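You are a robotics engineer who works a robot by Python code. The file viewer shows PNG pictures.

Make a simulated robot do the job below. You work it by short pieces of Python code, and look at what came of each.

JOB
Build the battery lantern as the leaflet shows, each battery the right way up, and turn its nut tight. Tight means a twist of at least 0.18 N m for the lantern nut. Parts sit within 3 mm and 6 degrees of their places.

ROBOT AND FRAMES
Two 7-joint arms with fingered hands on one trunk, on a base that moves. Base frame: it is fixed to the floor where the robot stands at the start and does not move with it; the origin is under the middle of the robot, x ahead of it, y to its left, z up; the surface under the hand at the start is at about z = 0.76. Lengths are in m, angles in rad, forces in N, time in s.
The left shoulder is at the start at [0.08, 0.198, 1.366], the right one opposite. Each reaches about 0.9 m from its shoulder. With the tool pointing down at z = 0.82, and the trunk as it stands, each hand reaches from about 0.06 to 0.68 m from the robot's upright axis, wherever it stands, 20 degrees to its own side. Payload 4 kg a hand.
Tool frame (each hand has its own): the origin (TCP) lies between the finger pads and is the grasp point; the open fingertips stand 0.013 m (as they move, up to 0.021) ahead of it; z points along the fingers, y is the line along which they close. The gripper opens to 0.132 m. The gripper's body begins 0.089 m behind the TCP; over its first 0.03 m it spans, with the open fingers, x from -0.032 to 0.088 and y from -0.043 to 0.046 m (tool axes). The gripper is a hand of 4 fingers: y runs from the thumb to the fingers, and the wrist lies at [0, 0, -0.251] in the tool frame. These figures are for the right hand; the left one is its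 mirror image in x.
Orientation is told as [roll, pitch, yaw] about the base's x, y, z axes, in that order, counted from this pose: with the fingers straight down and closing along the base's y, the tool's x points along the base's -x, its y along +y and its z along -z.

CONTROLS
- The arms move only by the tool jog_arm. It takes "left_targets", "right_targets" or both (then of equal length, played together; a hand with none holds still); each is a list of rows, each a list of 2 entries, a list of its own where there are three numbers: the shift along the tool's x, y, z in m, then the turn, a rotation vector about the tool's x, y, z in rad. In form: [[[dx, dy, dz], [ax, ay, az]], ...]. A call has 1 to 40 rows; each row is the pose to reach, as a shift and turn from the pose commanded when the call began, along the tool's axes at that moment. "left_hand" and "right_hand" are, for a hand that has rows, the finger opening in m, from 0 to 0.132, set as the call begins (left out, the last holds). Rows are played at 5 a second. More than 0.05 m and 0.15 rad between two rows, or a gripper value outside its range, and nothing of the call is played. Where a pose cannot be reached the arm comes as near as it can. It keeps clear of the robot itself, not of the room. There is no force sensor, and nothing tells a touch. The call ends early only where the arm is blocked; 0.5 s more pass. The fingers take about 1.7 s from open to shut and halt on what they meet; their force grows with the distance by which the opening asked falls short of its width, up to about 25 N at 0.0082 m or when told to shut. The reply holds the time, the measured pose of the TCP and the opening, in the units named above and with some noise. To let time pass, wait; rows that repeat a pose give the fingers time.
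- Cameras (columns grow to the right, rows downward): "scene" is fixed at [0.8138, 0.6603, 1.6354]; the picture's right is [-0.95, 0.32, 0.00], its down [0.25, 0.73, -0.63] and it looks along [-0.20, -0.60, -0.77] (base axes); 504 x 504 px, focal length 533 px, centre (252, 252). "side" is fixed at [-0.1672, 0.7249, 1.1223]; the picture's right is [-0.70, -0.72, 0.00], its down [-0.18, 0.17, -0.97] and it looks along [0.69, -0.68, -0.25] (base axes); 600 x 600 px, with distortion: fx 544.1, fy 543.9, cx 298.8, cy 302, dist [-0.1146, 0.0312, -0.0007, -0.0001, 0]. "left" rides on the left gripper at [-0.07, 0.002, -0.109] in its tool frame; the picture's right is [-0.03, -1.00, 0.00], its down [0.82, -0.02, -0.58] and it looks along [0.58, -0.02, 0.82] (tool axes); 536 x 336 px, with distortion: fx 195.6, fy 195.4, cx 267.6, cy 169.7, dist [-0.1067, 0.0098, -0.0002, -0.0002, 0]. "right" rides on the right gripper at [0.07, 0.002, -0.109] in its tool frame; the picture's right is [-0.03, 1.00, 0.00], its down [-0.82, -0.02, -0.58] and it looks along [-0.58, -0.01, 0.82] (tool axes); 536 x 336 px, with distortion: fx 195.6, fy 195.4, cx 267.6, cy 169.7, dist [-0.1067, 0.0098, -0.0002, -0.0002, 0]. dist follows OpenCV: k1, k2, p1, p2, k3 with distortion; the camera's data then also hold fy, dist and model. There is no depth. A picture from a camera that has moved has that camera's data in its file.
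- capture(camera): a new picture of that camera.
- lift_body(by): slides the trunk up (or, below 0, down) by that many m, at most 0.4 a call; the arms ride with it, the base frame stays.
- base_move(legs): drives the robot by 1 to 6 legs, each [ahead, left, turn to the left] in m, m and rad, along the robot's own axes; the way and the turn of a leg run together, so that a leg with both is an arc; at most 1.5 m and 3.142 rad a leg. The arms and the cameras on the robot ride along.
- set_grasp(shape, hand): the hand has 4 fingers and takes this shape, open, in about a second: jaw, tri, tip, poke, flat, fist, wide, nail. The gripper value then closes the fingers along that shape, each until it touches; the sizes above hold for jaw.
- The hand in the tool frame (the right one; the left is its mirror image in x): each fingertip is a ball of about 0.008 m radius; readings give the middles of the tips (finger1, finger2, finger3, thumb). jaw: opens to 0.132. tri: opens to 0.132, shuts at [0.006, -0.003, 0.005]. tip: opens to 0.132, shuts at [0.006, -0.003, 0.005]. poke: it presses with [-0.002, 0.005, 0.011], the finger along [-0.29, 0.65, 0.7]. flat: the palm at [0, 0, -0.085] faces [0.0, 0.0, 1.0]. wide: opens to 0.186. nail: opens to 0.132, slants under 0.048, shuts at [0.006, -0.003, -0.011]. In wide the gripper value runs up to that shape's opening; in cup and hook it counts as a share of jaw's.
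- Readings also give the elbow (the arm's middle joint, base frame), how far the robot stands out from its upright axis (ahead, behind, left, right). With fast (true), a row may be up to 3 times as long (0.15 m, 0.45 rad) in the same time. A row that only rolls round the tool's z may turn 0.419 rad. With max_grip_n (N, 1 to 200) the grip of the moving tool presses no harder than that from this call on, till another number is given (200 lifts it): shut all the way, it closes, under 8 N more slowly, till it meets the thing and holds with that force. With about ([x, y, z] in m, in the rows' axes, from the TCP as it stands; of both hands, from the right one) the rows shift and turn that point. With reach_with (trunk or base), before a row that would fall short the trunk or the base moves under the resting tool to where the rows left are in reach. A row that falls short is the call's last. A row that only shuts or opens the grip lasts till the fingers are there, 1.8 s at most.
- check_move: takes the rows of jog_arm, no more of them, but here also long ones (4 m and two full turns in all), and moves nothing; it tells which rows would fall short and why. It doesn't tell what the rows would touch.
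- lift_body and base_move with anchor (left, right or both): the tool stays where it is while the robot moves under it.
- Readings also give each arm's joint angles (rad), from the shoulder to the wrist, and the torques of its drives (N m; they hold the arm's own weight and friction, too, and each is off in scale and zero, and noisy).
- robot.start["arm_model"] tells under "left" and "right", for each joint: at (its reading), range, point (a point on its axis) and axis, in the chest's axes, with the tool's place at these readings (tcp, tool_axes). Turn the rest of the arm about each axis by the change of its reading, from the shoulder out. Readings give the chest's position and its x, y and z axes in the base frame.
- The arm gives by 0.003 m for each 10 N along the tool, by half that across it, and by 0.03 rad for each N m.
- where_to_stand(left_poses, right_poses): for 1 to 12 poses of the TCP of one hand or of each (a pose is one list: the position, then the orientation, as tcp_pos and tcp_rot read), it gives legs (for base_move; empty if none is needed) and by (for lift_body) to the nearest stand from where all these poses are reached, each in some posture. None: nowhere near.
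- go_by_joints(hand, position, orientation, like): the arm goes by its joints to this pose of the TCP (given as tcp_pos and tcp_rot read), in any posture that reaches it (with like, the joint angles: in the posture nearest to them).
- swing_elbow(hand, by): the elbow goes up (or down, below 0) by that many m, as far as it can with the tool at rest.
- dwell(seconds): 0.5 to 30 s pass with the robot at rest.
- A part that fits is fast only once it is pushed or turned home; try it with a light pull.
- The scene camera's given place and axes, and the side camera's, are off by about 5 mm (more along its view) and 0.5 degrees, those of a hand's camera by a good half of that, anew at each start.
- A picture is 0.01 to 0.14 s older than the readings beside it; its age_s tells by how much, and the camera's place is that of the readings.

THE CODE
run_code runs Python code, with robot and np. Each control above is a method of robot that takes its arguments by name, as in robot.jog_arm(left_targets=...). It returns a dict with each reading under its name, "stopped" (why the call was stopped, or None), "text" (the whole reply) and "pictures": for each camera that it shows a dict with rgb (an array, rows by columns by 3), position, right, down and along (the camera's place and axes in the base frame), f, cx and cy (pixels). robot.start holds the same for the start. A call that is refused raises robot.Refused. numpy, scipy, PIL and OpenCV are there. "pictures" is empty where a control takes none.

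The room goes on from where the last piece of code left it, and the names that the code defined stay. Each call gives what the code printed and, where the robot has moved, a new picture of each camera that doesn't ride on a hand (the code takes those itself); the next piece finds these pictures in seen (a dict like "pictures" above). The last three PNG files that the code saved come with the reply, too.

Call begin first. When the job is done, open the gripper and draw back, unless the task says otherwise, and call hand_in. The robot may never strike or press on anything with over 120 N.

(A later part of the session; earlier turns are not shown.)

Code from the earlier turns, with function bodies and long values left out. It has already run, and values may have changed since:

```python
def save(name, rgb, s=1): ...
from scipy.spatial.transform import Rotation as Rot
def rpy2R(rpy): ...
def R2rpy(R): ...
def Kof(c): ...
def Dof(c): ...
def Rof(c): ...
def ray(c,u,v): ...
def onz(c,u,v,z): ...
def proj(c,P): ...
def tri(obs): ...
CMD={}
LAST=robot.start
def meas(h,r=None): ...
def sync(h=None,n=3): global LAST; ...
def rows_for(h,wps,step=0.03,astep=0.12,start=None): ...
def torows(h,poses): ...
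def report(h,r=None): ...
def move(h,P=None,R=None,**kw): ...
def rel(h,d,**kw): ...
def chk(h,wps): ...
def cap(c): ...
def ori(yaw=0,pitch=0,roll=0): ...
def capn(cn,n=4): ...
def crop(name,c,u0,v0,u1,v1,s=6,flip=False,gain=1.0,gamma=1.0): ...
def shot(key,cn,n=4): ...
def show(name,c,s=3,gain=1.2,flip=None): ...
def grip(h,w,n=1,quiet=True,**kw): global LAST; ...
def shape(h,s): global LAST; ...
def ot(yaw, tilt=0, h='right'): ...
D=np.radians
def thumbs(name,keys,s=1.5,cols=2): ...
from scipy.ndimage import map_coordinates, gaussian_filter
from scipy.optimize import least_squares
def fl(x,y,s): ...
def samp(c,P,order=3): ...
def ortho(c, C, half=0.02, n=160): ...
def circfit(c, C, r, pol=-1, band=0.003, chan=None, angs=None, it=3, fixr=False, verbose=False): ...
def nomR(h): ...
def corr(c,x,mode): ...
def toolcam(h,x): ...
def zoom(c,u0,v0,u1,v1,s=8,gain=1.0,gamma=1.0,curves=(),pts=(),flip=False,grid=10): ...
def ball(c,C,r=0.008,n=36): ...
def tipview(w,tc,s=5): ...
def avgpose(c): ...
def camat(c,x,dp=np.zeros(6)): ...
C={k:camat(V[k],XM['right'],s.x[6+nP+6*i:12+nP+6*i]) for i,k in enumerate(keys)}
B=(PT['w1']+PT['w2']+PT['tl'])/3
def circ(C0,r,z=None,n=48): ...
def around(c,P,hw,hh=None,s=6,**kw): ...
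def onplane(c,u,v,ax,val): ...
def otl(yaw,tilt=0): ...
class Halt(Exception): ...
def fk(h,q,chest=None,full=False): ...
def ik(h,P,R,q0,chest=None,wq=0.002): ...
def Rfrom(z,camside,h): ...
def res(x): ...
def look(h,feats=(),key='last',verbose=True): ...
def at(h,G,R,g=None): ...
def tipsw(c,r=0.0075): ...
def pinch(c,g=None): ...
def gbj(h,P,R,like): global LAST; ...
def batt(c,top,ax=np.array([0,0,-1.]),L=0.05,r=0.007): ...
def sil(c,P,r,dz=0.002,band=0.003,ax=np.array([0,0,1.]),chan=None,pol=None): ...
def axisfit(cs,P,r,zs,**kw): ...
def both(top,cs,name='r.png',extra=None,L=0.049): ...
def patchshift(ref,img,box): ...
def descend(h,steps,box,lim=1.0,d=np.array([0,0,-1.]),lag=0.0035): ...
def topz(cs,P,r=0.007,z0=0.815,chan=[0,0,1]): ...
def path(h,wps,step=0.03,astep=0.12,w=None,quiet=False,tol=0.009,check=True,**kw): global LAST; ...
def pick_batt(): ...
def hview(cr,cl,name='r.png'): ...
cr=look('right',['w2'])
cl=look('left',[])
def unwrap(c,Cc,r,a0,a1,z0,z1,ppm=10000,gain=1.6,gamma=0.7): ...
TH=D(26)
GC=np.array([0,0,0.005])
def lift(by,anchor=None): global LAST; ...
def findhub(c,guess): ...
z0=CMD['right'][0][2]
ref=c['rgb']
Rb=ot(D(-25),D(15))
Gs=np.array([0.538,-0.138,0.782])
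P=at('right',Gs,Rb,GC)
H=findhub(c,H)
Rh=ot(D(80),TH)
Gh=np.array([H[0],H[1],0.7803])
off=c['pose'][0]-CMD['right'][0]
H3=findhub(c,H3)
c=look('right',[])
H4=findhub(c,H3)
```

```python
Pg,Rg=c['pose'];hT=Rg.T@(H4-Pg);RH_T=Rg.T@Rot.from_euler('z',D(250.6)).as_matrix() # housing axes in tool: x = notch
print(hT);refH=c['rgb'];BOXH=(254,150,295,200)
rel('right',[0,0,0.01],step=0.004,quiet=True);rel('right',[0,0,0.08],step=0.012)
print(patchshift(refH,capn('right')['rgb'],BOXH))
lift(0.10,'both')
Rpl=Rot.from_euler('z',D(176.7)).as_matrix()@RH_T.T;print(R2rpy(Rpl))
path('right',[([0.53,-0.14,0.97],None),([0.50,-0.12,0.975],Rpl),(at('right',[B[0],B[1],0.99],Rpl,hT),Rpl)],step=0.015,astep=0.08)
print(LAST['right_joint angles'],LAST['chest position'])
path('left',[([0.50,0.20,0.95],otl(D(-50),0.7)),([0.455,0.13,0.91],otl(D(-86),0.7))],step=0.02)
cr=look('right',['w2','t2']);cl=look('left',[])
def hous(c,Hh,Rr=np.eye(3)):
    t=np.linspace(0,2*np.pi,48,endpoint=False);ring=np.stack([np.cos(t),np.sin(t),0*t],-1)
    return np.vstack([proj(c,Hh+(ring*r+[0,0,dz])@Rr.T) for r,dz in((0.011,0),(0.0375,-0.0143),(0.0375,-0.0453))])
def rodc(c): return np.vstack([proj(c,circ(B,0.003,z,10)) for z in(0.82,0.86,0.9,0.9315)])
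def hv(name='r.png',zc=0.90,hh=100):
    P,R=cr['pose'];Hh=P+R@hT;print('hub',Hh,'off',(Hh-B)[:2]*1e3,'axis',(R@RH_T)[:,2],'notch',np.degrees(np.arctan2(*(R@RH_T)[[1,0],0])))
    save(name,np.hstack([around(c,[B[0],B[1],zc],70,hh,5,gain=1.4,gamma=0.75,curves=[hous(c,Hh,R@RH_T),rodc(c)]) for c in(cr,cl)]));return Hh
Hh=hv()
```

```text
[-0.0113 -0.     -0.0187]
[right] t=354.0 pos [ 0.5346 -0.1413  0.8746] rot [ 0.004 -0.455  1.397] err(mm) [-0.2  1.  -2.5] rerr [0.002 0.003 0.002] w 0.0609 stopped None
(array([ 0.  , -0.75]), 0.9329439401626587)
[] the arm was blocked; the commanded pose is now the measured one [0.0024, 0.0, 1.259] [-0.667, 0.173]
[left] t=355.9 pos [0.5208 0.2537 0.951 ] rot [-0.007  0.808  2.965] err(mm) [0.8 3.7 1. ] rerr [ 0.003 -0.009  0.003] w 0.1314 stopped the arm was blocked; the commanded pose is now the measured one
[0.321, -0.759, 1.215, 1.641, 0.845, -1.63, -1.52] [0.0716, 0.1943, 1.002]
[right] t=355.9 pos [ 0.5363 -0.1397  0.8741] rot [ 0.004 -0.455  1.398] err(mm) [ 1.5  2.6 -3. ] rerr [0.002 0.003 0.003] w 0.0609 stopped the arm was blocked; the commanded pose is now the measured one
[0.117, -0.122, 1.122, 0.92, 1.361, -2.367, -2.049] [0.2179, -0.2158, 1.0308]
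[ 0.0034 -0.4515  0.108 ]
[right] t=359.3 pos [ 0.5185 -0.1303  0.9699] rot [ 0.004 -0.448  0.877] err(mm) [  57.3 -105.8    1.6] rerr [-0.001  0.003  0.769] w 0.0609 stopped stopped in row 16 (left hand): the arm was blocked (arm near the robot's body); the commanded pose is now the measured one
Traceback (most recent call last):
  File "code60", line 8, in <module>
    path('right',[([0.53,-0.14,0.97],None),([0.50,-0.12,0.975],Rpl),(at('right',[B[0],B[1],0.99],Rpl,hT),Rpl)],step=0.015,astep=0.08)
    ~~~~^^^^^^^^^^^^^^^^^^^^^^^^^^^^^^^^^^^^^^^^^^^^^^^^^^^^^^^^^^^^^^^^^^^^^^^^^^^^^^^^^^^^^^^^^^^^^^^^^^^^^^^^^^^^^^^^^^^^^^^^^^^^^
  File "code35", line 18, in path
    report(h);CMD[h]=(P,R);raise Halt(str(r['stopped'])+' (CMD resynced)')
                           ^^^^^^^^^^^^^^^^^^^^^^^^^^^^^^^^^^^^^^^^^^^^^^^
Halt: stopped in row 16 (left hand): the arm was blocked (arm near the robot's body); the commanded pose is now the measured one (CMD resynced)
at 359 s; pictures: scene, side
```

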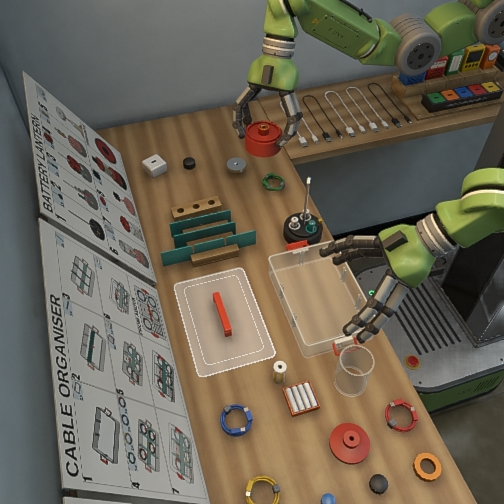

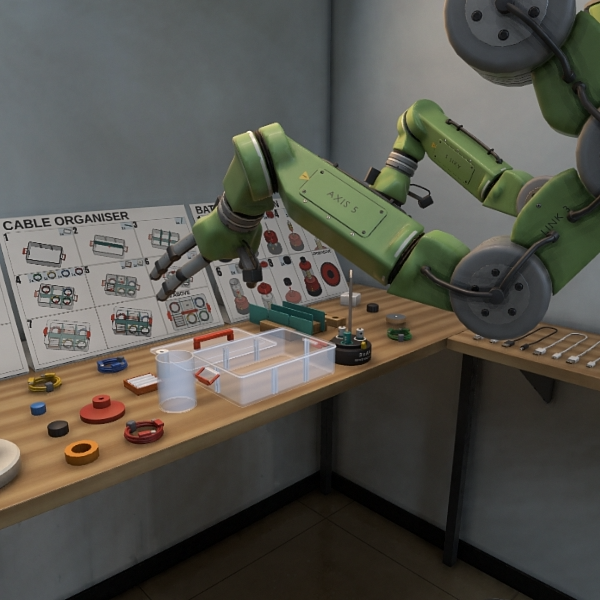

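```python
sync(None,1);print(LAST['left_joint angles'],LAST['chest position'])
path('left',[([0.58,0.25,0.955],otl(D(-15),0.7)),([0.56,0.18,0.95],otl(D(-70),0.6))],step=0.02)
print(LAST['left_joint angles'],LAST['chest position'])
lift(0.10,'both')
```

```text
[0.321, -0.757, 1.215, 1.639, 0.845, -1.63, -1.518] [0.002, 0.0001, 1.2591]
[left] t=362.7 pos [0.5591 0.1799 0.9492] rot [0.005 0.601 1.923] err(mm) [-0.9 -0.1 -0.8] rerr [-0.002  0.004  0.   ] w 0.1314 stopped None
[0.265, -0.106, 1.297, 0.813, 1.545, -2.4, -1.909] [0.002, -0.0007, 1.2575]
[] None [0.0021, 0.0002, 1.2757] [-0.685, 0.155]
[left] t=365.2 pos [0.5594 0.1791 0.9478] rot [0.005 0.601 1.925] err(mm) [-0.6 -0.9 -2.2] rerr [-0.002  0.004  0.002] w 0.1314 stopped None
[0.264, -0.127, 1.286, 0.796, 1.484, -2.327, -1.988] [0.2214, 0.233, 1.0715]
[right] t=365.2 pos [ 0.5184 -0.1304  0.9694] rot [ 0.004 -0.448  0.877] err(mm) [ 0.2  0.2 -0.6] rerr [ 0.  0. -0.] w 0.0609 stopped None
[0.045, -0.464, 1.504, 1.068, 1.192, -2.278, -1.527] [0.1701, -0.1997, 1.071]
at 365 s; pictures: scene, side
```

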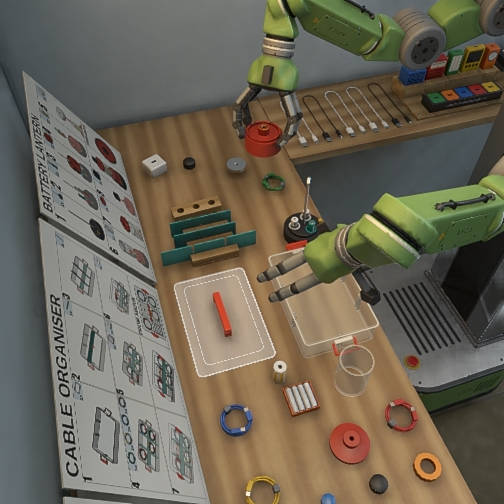

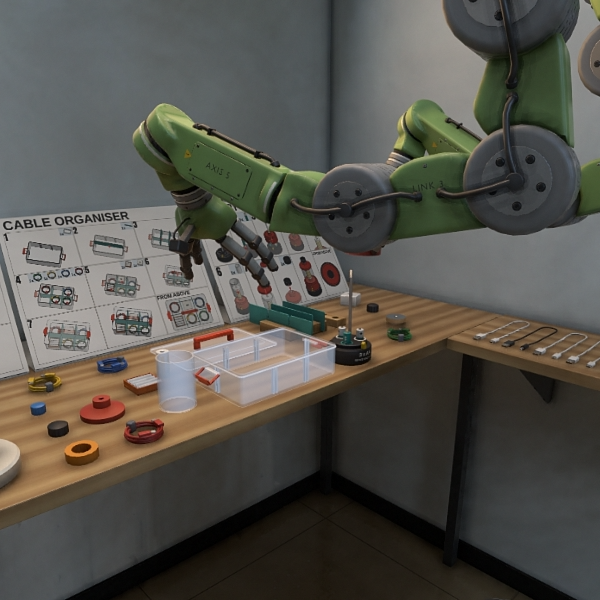

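```python
lift(0.08)
sync(None,1)
path('right',[([0.51,-0.11,0.99],Rpl),(at('right',[B[0],B[1],0.992],Rpl,hT),Rpl)],step=0.015,astep=0.08)
print(LAST['right_joint angles'],LAST['chest position'])
path('left',[([0.465,0.135,0.91],otl(D(-88),0.7))],step=0.02);print(LAST['left_joint angles'],LAST['chest position'])
cr=look('right',['w2','t2']);cl=look('left',[])
def hous(c,Hh,Rr=np.eye(3)):
    t=np.linspace(0,2*np.pi,48,endpoint=False);ring=np.stack([np.cos(t),np.sin(t),0*t],-1)
    return np.vstack([proj(c,Hh+(ring*r+[0,0,dz])@Rr.T) for r,dz in((0.011,0),(0.0375,-0.0143),(0.0375,-0.0453))])
def rodc(c): return np.vstack([proj(c,circ(B,0.003,z,10)) for z in(0.82,0.86,0.9,0.9315)])
def hv(name='r.png',zc=0.90,hh=100):
    P,R=cr['pose'];Hh=P+R@hT;print('hub',Hh,'off',(Hh-B)[:2]*1e3,'axis',(R@RH_T)[:,2],'notch',np.degrees(np.arctan2(*(R@RH_T)[[1,0],0])))
    ims=[]
    for c in(cr,cl):
        u,v=proj(c,[B[0],B[1],zc]);v=np.clip(v,hh+1,335-hh)
        ims.append(zoom(c,int(u)-70,int(v)-hh,int(u)+70,int(v)+hh,5,1.4,0.75,[hous(c,Hh,R@RH_T),rodc(c)],flip=True))
    save(name,np.hstack(ims));return Hh
Hh=hv()
```

```text
[] None [0.0023, 0.0004, 1.3542] [-0.765, 0.075]
[left] t=366.7 pos [0.5588 0.1796 1.026 ] rot [0.005 0.601 1.925] err(mm) [-1.2 -0.4 -4. ] rerr [-0.002  0.004  0.002] w 0.1314 stopped None
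[0.264, -0.131, 1.3, 0.784, 1.482, -2.325, -1.99] [0.2218, 0.2356, 1.1554]
[right] t=366.7 pos [ 0.5189 -0.1287  1.0489] rot [ 0.004 -0.446  0.877] err(mm) [ 0.7  1.9 -1.1] rerr [-0.002  0.001 -0.   ] w 0.0609 stopped None
[0.045, -0.466, 1.513, 1.063, 1.196, -2.283, -1.524] [0.1693, -0.2016, 1.1517]
[right] t=371.1 pos [ 0.4604 -0.0243  0.9694] rot [ 0.004 -0.451  0.111] err(mm) [-0.8  0.2 -0.9] rerr [0.    0.001 0.003] w 0.0609 stopped None
[-0.532, -0.737, 1.382, 1.307, 0.412, -1.857, -0.59] [0.0029, 0.0018, 1.3526]
[left] t=373.4 pos [0.4653 0.1357 0.9118] rot [-0.006  0.698  1.608] err(mm) [0.3 0.7 1.8] rerr [ 0.002 -0.005  0.006] w 0.1314 stopped None
[0.257, -0.367, 1.129, 0.942, 1.527, -2.276, -2.4] [0.0027, 0.0016, 1.3526]
  w2 (array([-0.7,  0.2]), np.float64(11.7), 0.07, 66)
  t2 (array([-0.2, -0.1]), np.float64(6.8), 0.19, 71)
  dp [ 0.3  0.   0.  -0.2 -0.7  0.1] res [-0.13  0.25  0.13 -0.2 ]
  pose-cmd [ 0.   0.5 -1.2] [ 2.  -0.7  3.5]
  pose-cmd [0.3 0.3 0.7] [ 2.  -3.5  5.3]
hub [ 0.4633 -0.024   0.9908] off [0.0001 0.432 ] axis [-0.0007 -0.002   1.    ] notch 176.90023777722772
at 374 s; pictures: scene, side, r.png
```

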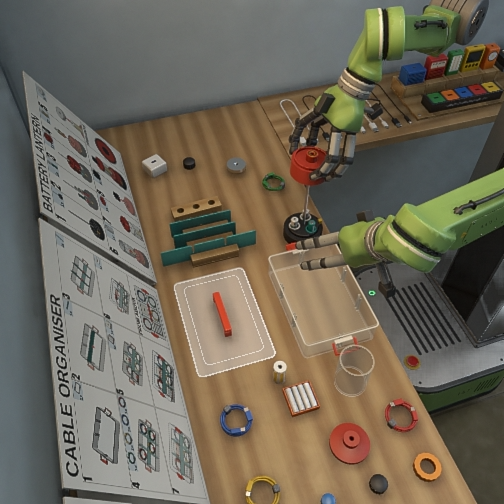

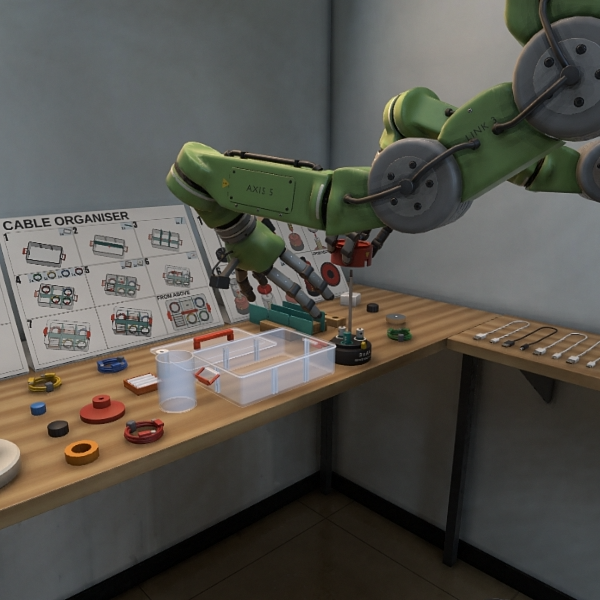

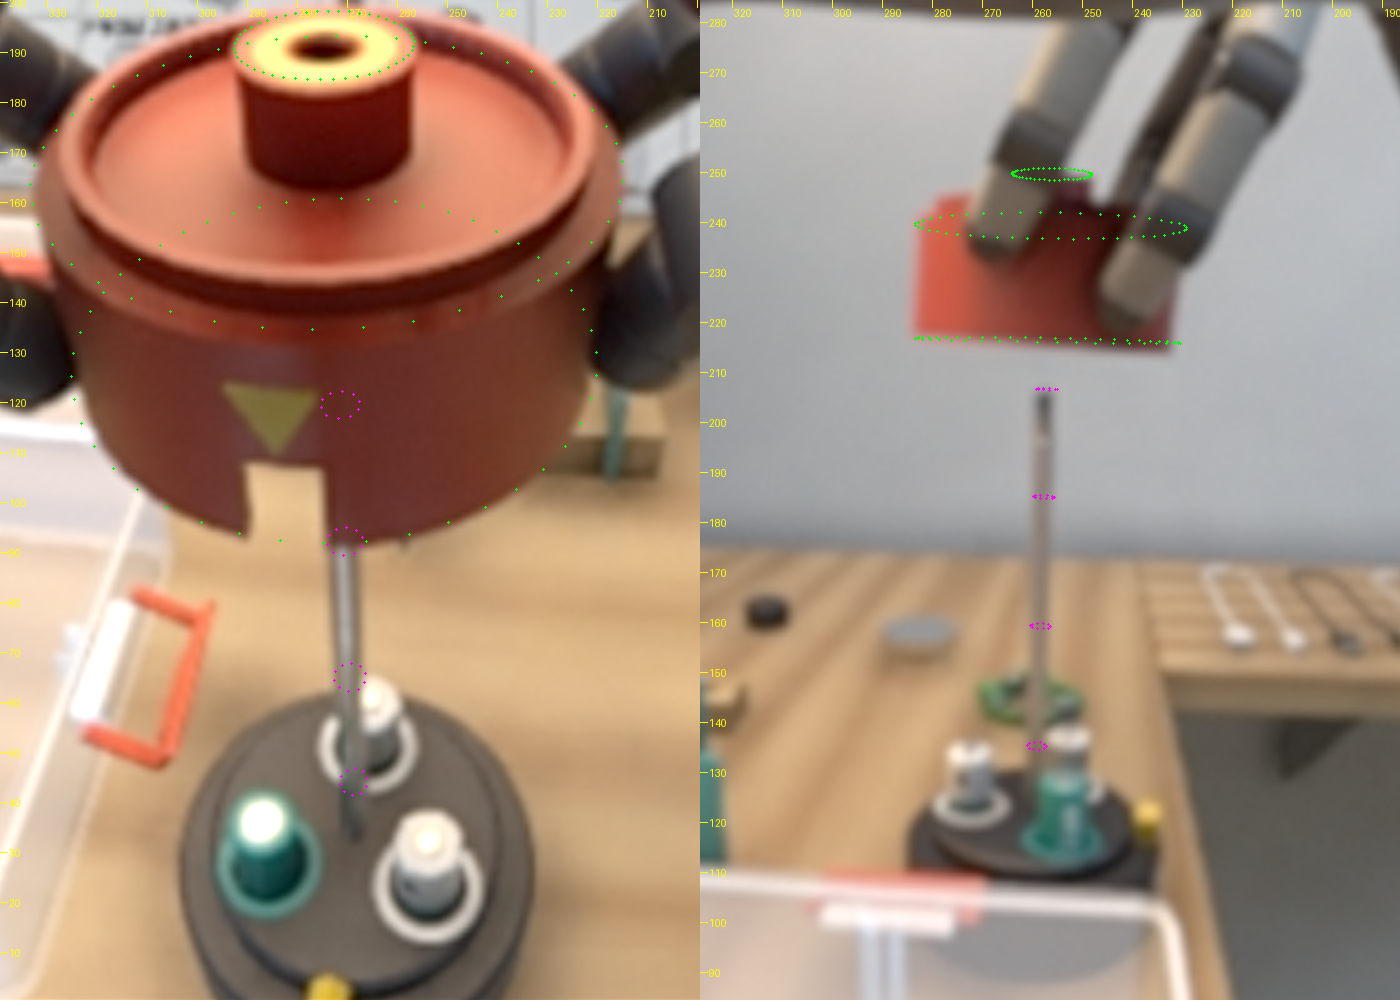

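```python
def edgefit(items,x0,mk,prior,band=2.5,it=4,verbose=False):
    # items: list of (cam, fn(pose)->(N,3) ordered curve points, chan or None); mk(x)->pose
    x=np.array(x0,float)
    for k in range(it):
        obs=[]
        for c,fn,chan in items:
            uv=proj(c,fn(mk(x),c));t=np.gradient(uv,axis=0);n=np.stack([t[:,1],-t[:,0]],1);n/=np.linalg.norm(n,axis=1)[:,None]
            s=np.linspace(-band,band,41);Q=uv[:,None,:]+n[:,None,:]*s[None,:,None]
            S=np.stack([map_coordinates(np.asarray(c['rgb'],float)[:,:,i],[Q[...,1],Q[...,0]],order=3,mode='nearest') for i in range(3)],-1)
            G=np.gradient(S,axis=1);g=np.linalg.norm(G,axis=2) if chan is None else np.abs(G@np.array(chan,float))
            j=g.argmax(1);ok=(j>0)&(j<40);obs.append((Q[np.arange(len(j)),j],n,ok))
        def f(x): return np.concatenate([(((proj(c,fn(mk(x),c))-q)*n).sum(1))[ok]/0.4 for (c,fn,ch),(q,n,ok) in zip(items,obs)]+[(x-x0)/prior])
        r=least_squares(f,x,loss='cauchy',f_scale=1,x_scale=prior);x=r.x;band=max(1.5,band*0.75)
    if verbose: print('   res',[(np.round(np.median(((proj(c,fn(mk(x),c))-q)*n).sum(1)[ok]),2).item() if ok.any() else None,int(ok.sum())) for (c,fn,ch),(q,n,ok) in zip(items,obs)])
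    return x
def arc(r,dz,a0,a1,n=15):
    # angles measured from the direction to the camera
    def fn(pose,c):
        O,A=pose;d=c['position']-O;e1=d-A*(d@A);e1/=np.linalg.norm(e1);e2=np.cross(A,e1);t=np.radians(np.linspace(a0,a1,n))
        return O+A*dz+r*(np.outer(np.cos(t),e1)+np.outer(np.sin(t),e2))
    return fn
def side(r,z0,z1,sg,n=10):
    def fn(pose,c):
        O,A=pose;d=c['position']-O;e1=d-A*(d@A);L=np.linalg.norm(e1);e1/=L;e2=np.cross(A,e1);t=sg*np.arccos(r/L)
        return O+np.outer(np.linspace(z0,z1,n),A)+r*(np.cos(t)*e1+np.sin(t)*e2)
    return fn
def mkpose(x):
    A=np.array([x[3],x[4],1.]);return np.array(x[:3]),A/np.linalg.norm(A)
RED=[1,-0.7,-0.3]
def hitems(cr,cl=None):
    it=[(cr,arc(0.011,0,-80,80),None),(cr,side(0.011,-0.012,-0.002,1,6),None),(cr,side(0.011,-0.012,-0.002,-1,6),None),(cr,arc(0.0375,-0.0143,-70,70),None),(cr,arc(0.0375,-0.0453,0,65),None),(cr,arc(0.0375,-0.0453,-65,-22),None),(cr,arc(0.0375,-0.0143,65,95,6),RED),(cr,arc(0.0375,-0.0143,-95,-65,6),RED)]
    if cl is not None: it+=[(cl,side(0.0375,-0.043,-0.018,-1),RED),(cl,side(0.0375,-0.044,-0.036,1,5),RED),(cl,arc(0.0375,-0.0453,-65,10),RED),(cl,arc(0.0375,-0.0453,40,65,5),RED)]
    return it
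pr=np.array([0.003,0.003,0.003,0.08,0.08])
print('ref',edgefit(hitems(C['hg']),[*H4,0,0],mkpose,pr,verbose=True),H4)
def rodoff(c,zs):
    o=[sil(c,[B[0],B[1],z],0.003,band=0.0018) for z in zs];print('   rod',c['name'],[(round(a*1e3,2),round(b*1e3,1)) for a,b,n in o],o[0][2][:2].round(2));return o
def fith(guess):
    x=edgefit(hitems(cr,cl),guess,mkpose,pr,verbose=True);print('fit off',((x[:2]-B[:2])*1e3).round(2),'z',x[2].round(4),'lean deg',np.degrees(x[3:]).round(2));return x
x=fith([*Hh,-0.05,0]);rodoff(cl,(0.86,0.88,0.9,0.915));rodoff(cr,(0.868,0.878,0.888))
grip('right',0.0,n=4,quiet=False,max_grip_n=8)
cr=look('right',['w2','t2']);cl=look('left',[])
x=fith(x)
```

```text
res [(0.06, 15), (-0.08, 5), (-0.0, 6), (-0.08, 15), (0.04, 14), (0.0, 15), (0.12, 6), (-0.23, 6)]
ref [ 0.5355 -0.1375  0.8059 -0.0037  0.0119] [ 0.5355 -0.1379  0.8063]
   res [(0.15, 15), (-0.33, 6), (0.12, 6), (-0.01, 15), (0.07, 15), (-0.15, 15), (-0.1, 6), (0.07, 6), (0.23, 10), (-1.05, 1), (-0.0, 15), (-0.15, 5)]
fit off [-0.84  0.33] z 0.9903 lean deg [-2.75 -0.04]
   rod left [(np.float64(0.25), np.float64(2.6)), (np.float64(1.23), np.float64(3.5)), (np.float64(0.51), np.float64(2.7)), (np.float64(0.59), np.float64(3.4))] [1.   0.01]
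   rod right [(np.float64(0.37), np.float64(2.8)), (np.float64(0.46), np.float64(2.9)), (np.float64(-0.5), np.float64(2.0))] [-0.13  0.99]
right w 0.0621 [[0.0175, 0.0381, 0.0049], [-0.0181, 0.0378, 0.0052], [-0.0182, -0.0385, 0.006], [0.0176, -0.0391, 0.0048]] None
  w2 (array([-0.7,  0.2]), np.float64(11.7), 0.07, 66)
  t2 (array([-0.4, -0.1]), np.float64(6.9), 0.13, 70)
  dp [ 0.4 -0.   0.1 -0.3 -0.7  0.1] res [-0.16  0.19  0.15 -0.15]
  pose-cmd [ 0.1  0.5 -1.1] [ 2.  -0.7  3.5]
  pose-cmd [0.3 0.3 0.7] [ 2.  -3.4  5.3]
   res [(0.15, 15), (-0.34, 6), (0.07, 5), (-0.07, 14), (-0.01, 15), (-0.15, 15), (-0.24, 6), (0.2, 6), (0.18, 10), (-1.28, 2), (-0.01, 15), (0.08, 5)]
fit off [-0.76  0.37] z 0.9899 lean deg [-3.07  0.05]
at 377 s; pictures: scene, side
```

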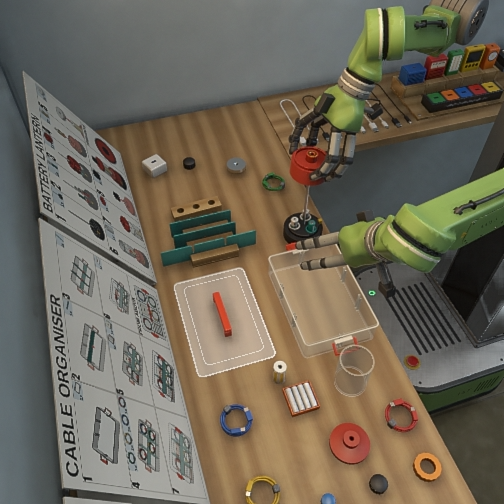

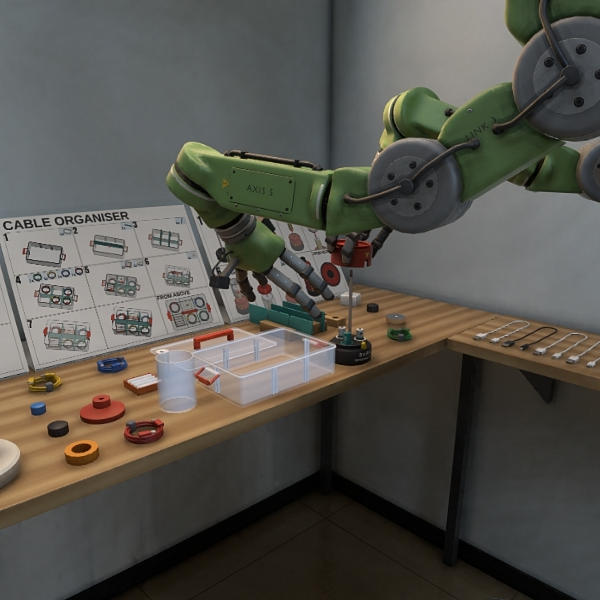

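```python
def rotabout(h,pt,rv,shift=np.zeros(3),**kw):
    P,R=CMD[h];Q=Rot.from_rotvec(rv).as_matrix();return move(h,np.array(pt)+Q@(P-pt)+shift,Q@R,**kw)
RodXY=B[:2]+[0.00045,0.0004]
rotabout('right',x[:3],[0,D(2.5),0],np.array([*(RodXY-x[:2]),-0.022]),step=0.006)
cr=look('right',['w2','t2']);cl=look('left',[])
x=fith([*RodXY,x[2]-0.022,-0.01,0]);rodoff(cl,(0.86,0.89,0.9,0.91));rodoff(cr,(0.845,0.855,0.865))
def hv2(x,name='r.png',zc=0.90,hh=100):
    O,A=mkpose(x);Rr=Rot.from_rotvec(np.cross([0,0,1],A)).as_matrix();ims=[]
    for c in(cr,cl):
        u,v=proj(c,[B[0],B[1],zc]);v=np.clip(v,hh+1,335-hh)
        ims.append(zoom(c,int(u)-70,int(v)-hh,int(u)+70,int(v)+hh,5,1.4,0.75,[hous(c,O,Rr),rodc(c)],flip=True))
    save(name,np.hstack(ims))
hv2(x,zc=0.91)
```

```text
[right] t=378.8 pos [ 0.462  -0.0242  0.9467] rot [ 0.011 -0.411  0.108] err(mm) [ 0.4  0.3 -1.6] rerr [ 0.003 -0.003  0.003] w 0.0621 stopped None
  w2 (array([-0.5,  0.9]), np.float64(11.7), 0.07, 66)
  t2 (array([-0.3,  0.7]), np.float64(7.0), 0.15, 70)
  dp [ 0.3 -0.7  0.1 -0.8 -0.4  0.1] res [-0.1   0.07  0.04 -0.05]
  pose-cmd [ 1.4  0.4 -1.9] [ 2.5 -3.8  3.9]
  pose-cmd [0.3 0.3 0.7] [ 2.  -3.4  5.3]
   res [(0.23, 15), (-0.23, 6), (0.15, 5), (-0.12, 14), (0.04, 14), (-0.07, 15), (-0.16, 6), (0.0, 6), (0.38, 10), (-0.75, 3), (-0.07, 15), (-0.15, 5)]
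fit off [1.5  0.27] z 0.9675 lean deg [-1.08 -0.11]
   rod left [(np.float64(0.25), np.float64(2.5)), (np.float64(0.54), np.float64(2.6)), (np.float64(0.7), np.float64(2.6)), (np.float64(0.46), np.float64(2.7))] [1.   0.01]
   rod right [(np.float64(0.45), np.float64(2.5)), (np.float64(0.52), np.float64(2.8)), (np.float64(0.45), np.float64(2.8))] [-0.13  0.99]
at 380 s; pictures: scene, side, r.png
```

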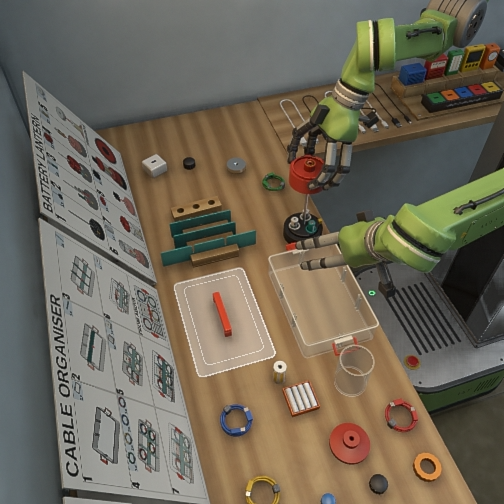

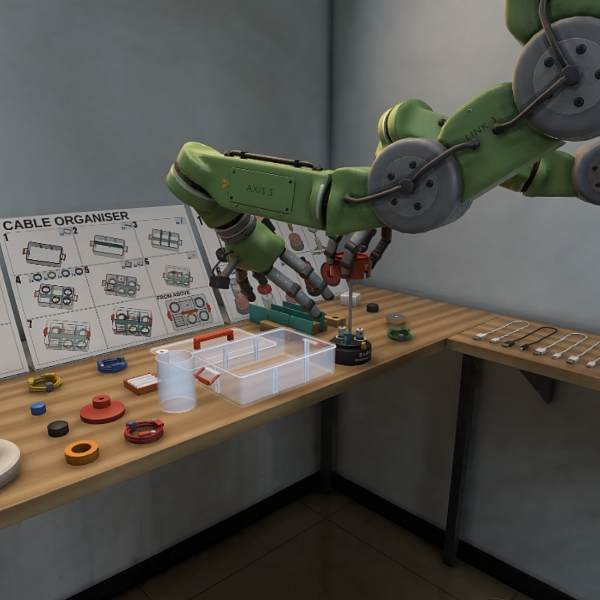

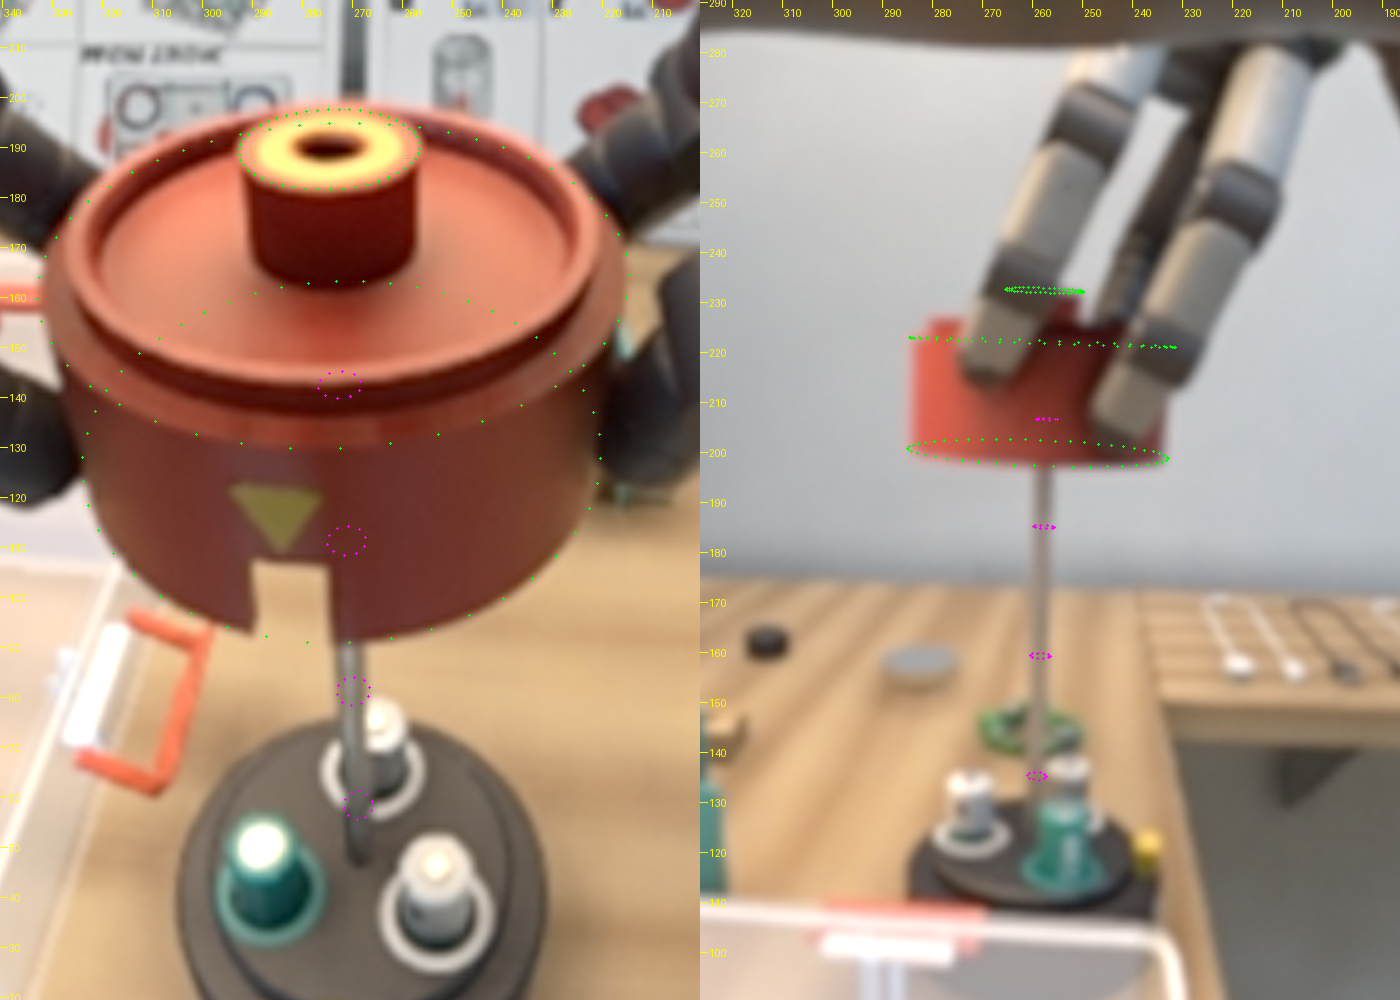

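```python
rel('right',[-0.0013,0.0002,-0.010],step=0.005,quiet=True)
BOXH=(240,125,310,180)
ok=descend('right',[0.004,0.004,0.004,0.004,0.006,0.008],BOXH,lim=2.0,lag=0.003)
cr=look('right',[]);cl=look('left',[])
x=fith([*RodXY,(cr['pose'][0]+cr['pose'][1]@hT)[2],-0.02,0]);hv2(x,zc=0.89)
```

```text
z 0.9343 lag [-0.9 -2.8  0.8] shift [0. 0.] 1.0 dtq [ 0.1  0.1 -0.2  0.  -0.  -0. ]
z 0.9303 lag [-2.3 -1.6  1.8] shift [0. 0.] 1.0 dtq [-0.3  0.4 -0.3 -0.2 -0.1  0.1]
z 0.9263 lag [-1.4 -2.1  1.6] shift [0.   0.25] 1.0 dtq [ 0.1 -0.2 -0.1  0.2 -0.1  0. ]
z 0.9223 lag [-1.8 -1.6  0.9] shift [0. 0.] 1.0 dtq [ 0.2  0.  -0.3  0.1 -0.2 -0.1]
z 0.9163 lag [-1.1 -1.4  0.9] shift [0. 0.] 1.0 dtq [ 0.  -0.  -0.2  0.1 -0.   0. ]
z 0.9083 lag [-3.4 -1.1  1.6] shift [0. 0.] 1.0 dtq [ 0.  -0.2 -0.3  0.2 -0.   0. ]
  pose-cmd [-0.1 -0.5 -0.4] [ 3.2 -3.8  2.8]
  pose-cmd [0.3 0.4 0.7] [ 2.  -3.5  5.3]
   res [(-0.08, 15), (-0.14, 6), (0.05, 6), (-0.0, 15), (0.08, 15), (-0.09, 15), (0.55, 6), (0.29, 6), (0.12, 10), (-0.37, 5), (0.15, 15), (None, 0)]
fit off [-0.59 -0.35] z 0.9281 lean deg [-0.62 -0.26]
at 388 s; pictures: scene, side, r.png
```

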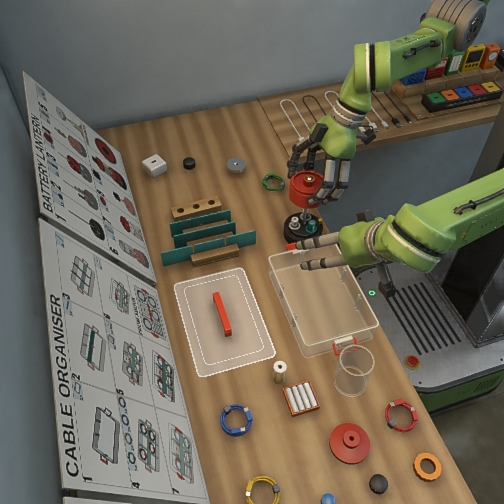

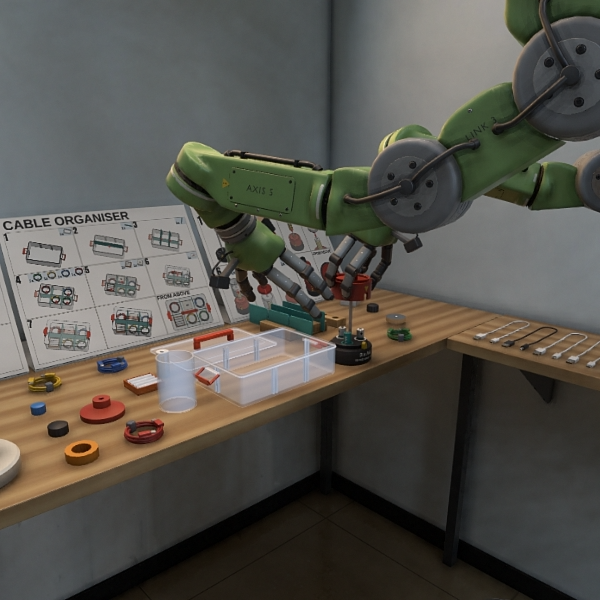

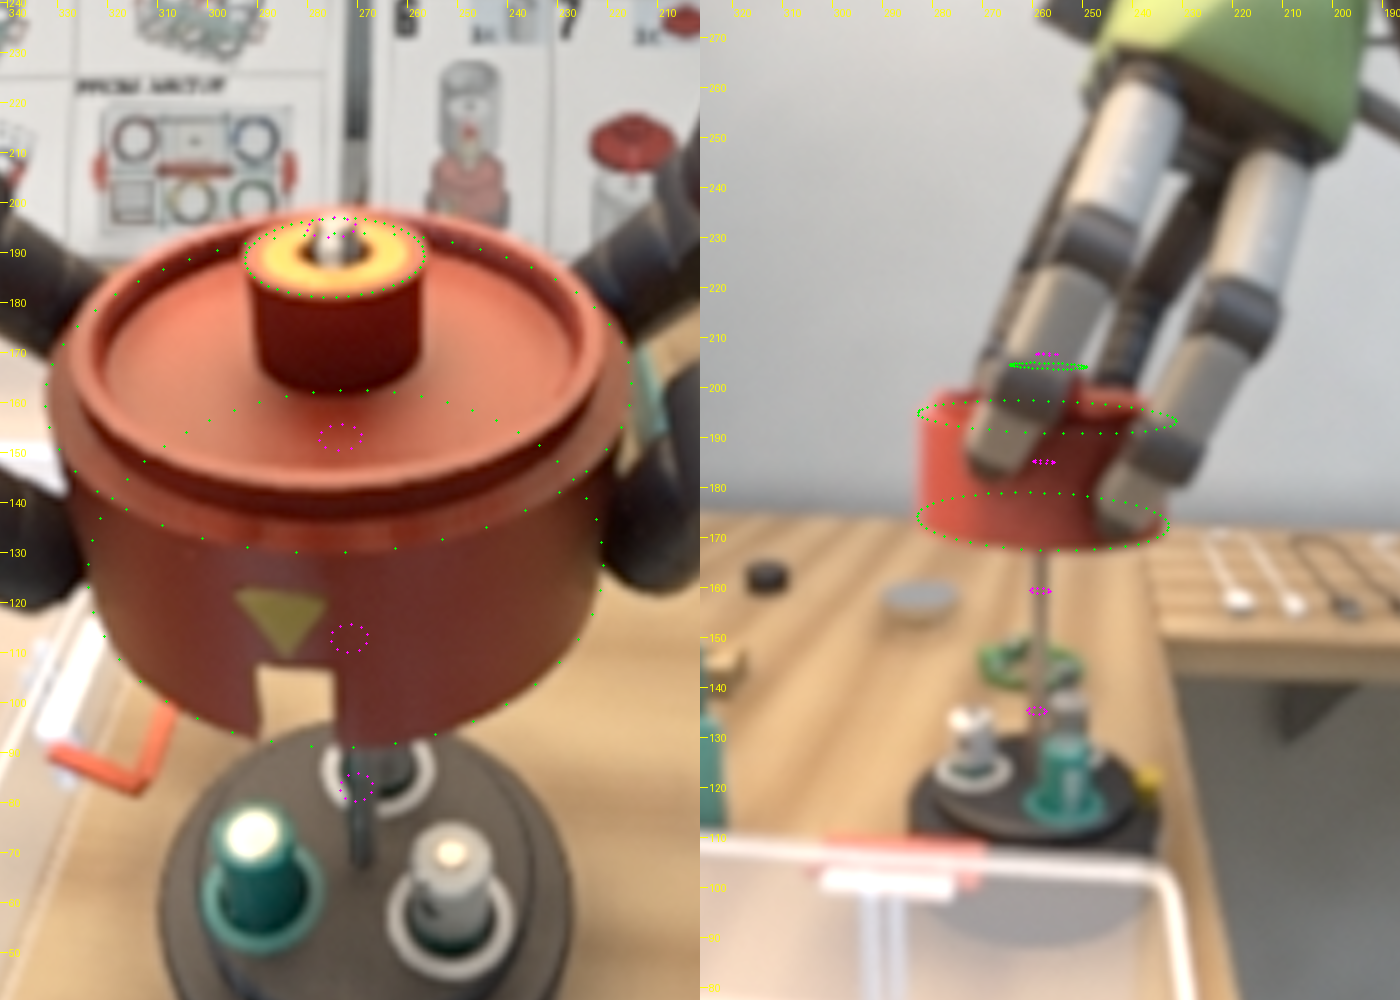

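```python
rel('right',[0.0006,0.0004,0],quiet=True)
BOXH=(225,100,325,150)
ok=descend('right',[0.015,0.015,0.015,0.015],BOXH,lim=2.0,lag=0.003)
cr=look('right',[]);cl=look('left',[])
x=fith([*RodXY,(cr['pose'][0]+cr['pose'][1]@hT)[2],-0.01,0]);hv2(x,zc=0.87)
def hplane(c,yv,x0,x1,z0,z1,ppm=6000):
    X,Z=np.meshgrid(np.linspace(x0,x1,int(abs(x1-x0)*ppm)),np.linspace(z1,z0,int((z1-z0)*ppm)));return samp(c,np.stack([X,np.full_like(X,yv),Z],-1))
```

```text
z 0.8933 lag [-1.5 -0.7 -0.6] shift [0. 0.] 0.96 dtq [ 0.  -0.2 -0.1  0.1  0.  -0. ]
z 0.8783 lag [ 0.9 -1.2 -1. ] shift [ 0.   -0.25] 0.92 dtq [-0.  -0.4 -0.1  0.3 -0.1  0. ]
z 0.8633 lag [-0.5  0.1 -1.5] shift [ 0.   -0.75] 0.78 dtq [ 0.3 -0.4 -0.5  0.3  0.   0.1]
z 0.8483 lag [ 0.6 -2.3 -1.5] shift [ 0.5  -0.75] 0.63 dtq [ 0.  -0.3 -0.2  0.1  0.1  0. ]
  pose-cmd [ 1.  -2.4 -1.1] [ 3.3 -3.7  2.5]
  pose-cmd [0.3 0.3 0.7] [ 2.  -3.5  5.3]
   res [(-0.04, 15), (-0.29, 6), (-0.03, 6), (-0.09, 14), (0.22, 10), (-0.12, 13), (-0.08, 6), (-0.01, 5), (0.43, 10), (-0.65, 3), (0.37, 15), (-0.89, 5)]
fit off [ 0.55 -1.83] z 0.8675 lean deg [-0.2   0.72]
at 398 s; pictures: scene, side, r.png
```

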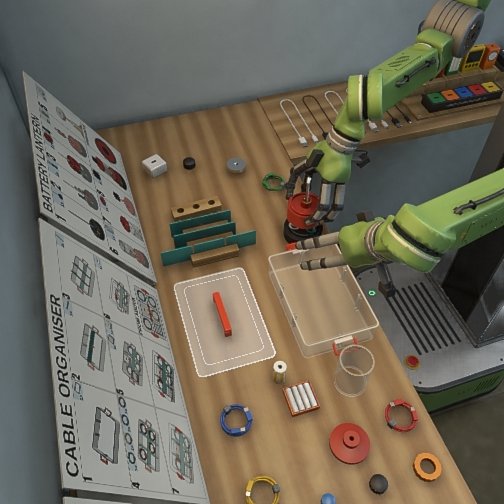

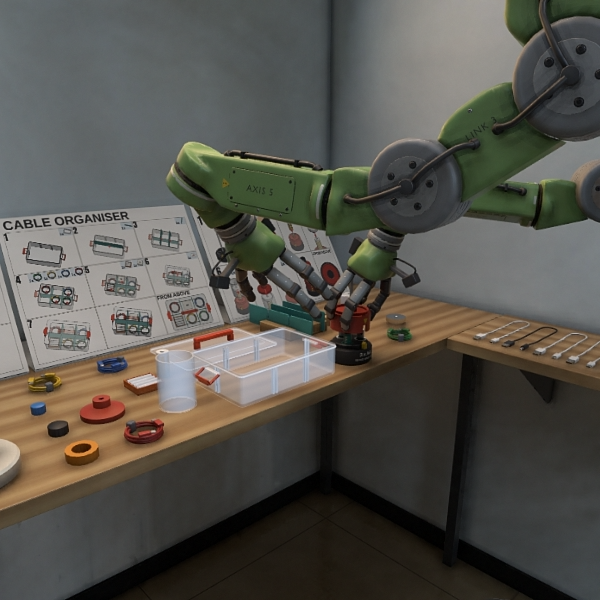

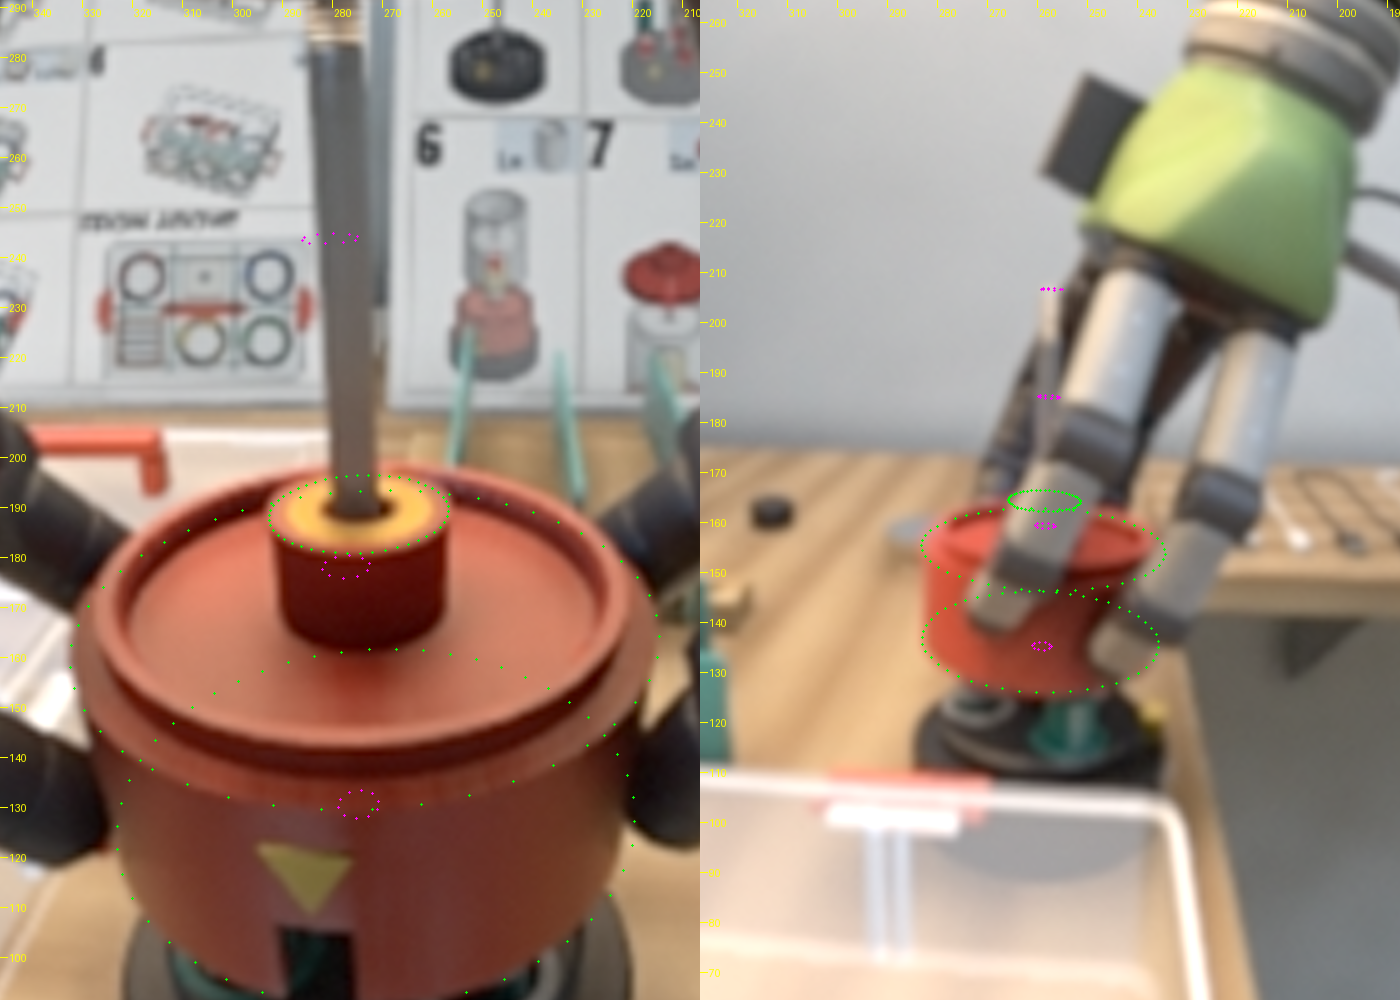

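```python
rel('right',[0,0.0008,-0.0155],step=0.004)
cr=look('right',[]);cl=look('left',[])
x=fith([*RodXY,x[2]-0.0155,-0.01,0])
save('r.png',np.hstack([zoom(cr,250,60,320,135,10,1.5,0.7,flip=True)]))
save('r2.png',unwrap(cr,[x[0],x[1]],0.0375,150,205,0.78,0.835,ppm=16000))
```

```text
[right] t=399.4 pos [ 0.4607 -0.0237  0.8323] rot [ 0.012 -0.411  0.106] err(mm) [-0.2 -0.6 -0.5] rerr [ 0.003 -0.003  0.002] w 0.0619 stopped None
  pose-cmd [ 0.1 -0.  -0.8] [ 4.8 -3.5  4.5]
  pose-cmd [0.3 0.1 0.7] [ 2.1 -3.5  5.3]
   res [(-0.13, 15), (-0.28, 6), (0.11, 6), (0.07, 14), (-0.04, 15), (-0.06, 14), (0.81, 6), (0.1, 6), (0.49, 10), (0.2, 3), (0.33, 15), (0.83, 4)]
fit off [0.13 1.05] z 0.852 lean deg [-0.26 -0.34]
at 400 s; pictures: scene, side, r.png, r2.png
```

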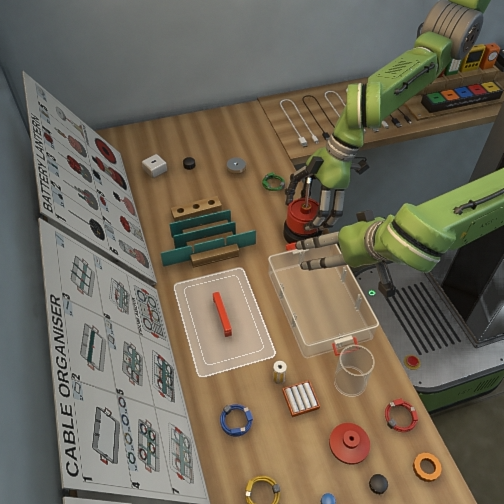

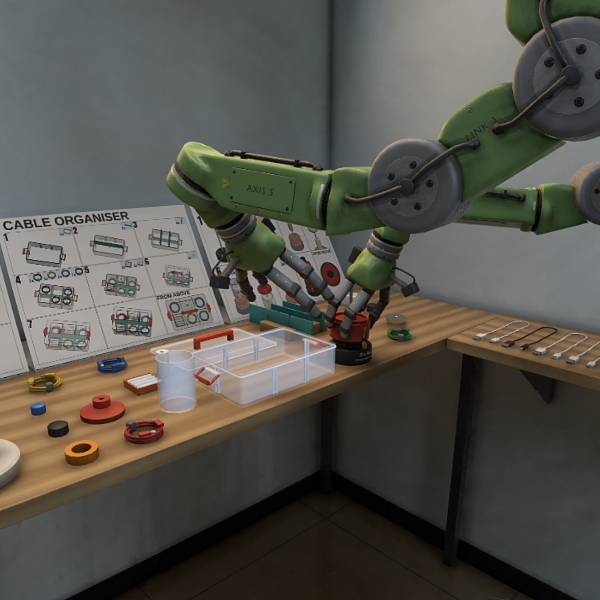

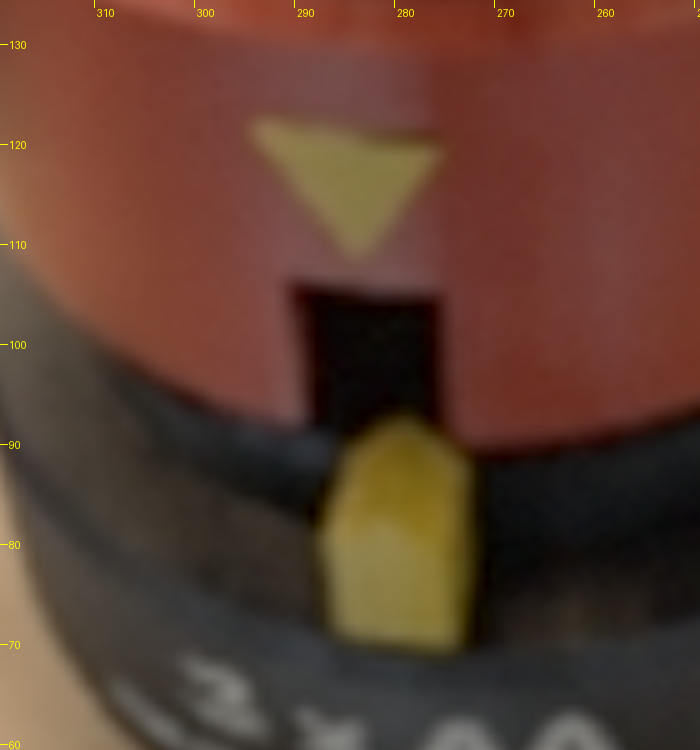

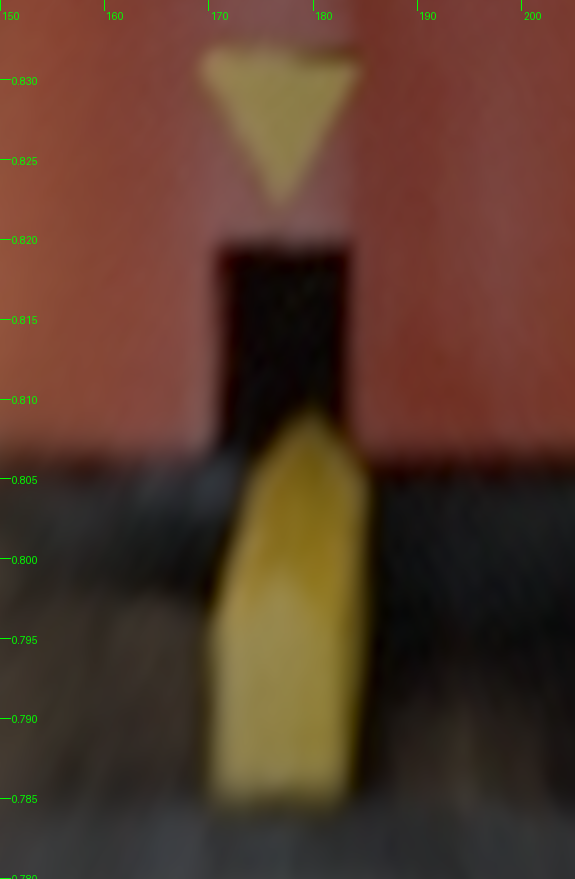

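```python
rel('right',[0,-0.0005,0],quiet=True)
ok=descend('right',[0.004,0.004,0.003],(240,112,310,150),lim=2.0,lag=0.0028)
cr=look('right',[]);cl=look('left',[])
x=fith([*RodXY,x[2]-0.011,-0.01,0]);hv2(x,'r2.png',zc=0.86)
save('r.png',np.hstack([zoom(cr,250,70,320,135,10,1.5,0.7,flip=True)]))
```

```text
z 0.8288 lag [-0.2  0.7 -1.5] shift [0. 0.] 1.0 dtq [-0.  -0.4 -0.   0.   0.  -0. ]
z 0.8248 lag [0.4 0.8 0.3] shift [0.   0.25] 1.0 dtq [ 0.3 -0.4 -0.5 -0.3  0.1  0. ]
z 0.8218 lag [-0.5 -0.1  0. ] shift [0.25 1.5 ] 0.99 dtq [-0.2  1.  -0.1 -0.1  0.3  0.3]
  pose-cmd [-0.5 -0.4 -1.7] [-0.7  1.5  2.7]
  pose-cmd [0.3 0.1 0.8] [ 2.1 -3.5  5.3]
   res [(-0.15, 15), (-0.38, 5), (0.08, 6), (-0.01, 15), (-0.01, 15), (-0.02, 15), (0.03, 6), (-0.02, 6), (0.1, 10), (-0.61, 5), (0.05, 14), (0.6, 5)]
fit off [-0.73  0.29] z 0.8405 lean deg [-0.14 -0.12]
at 405 s; pictures: scene, side, r2.png, r.png
```

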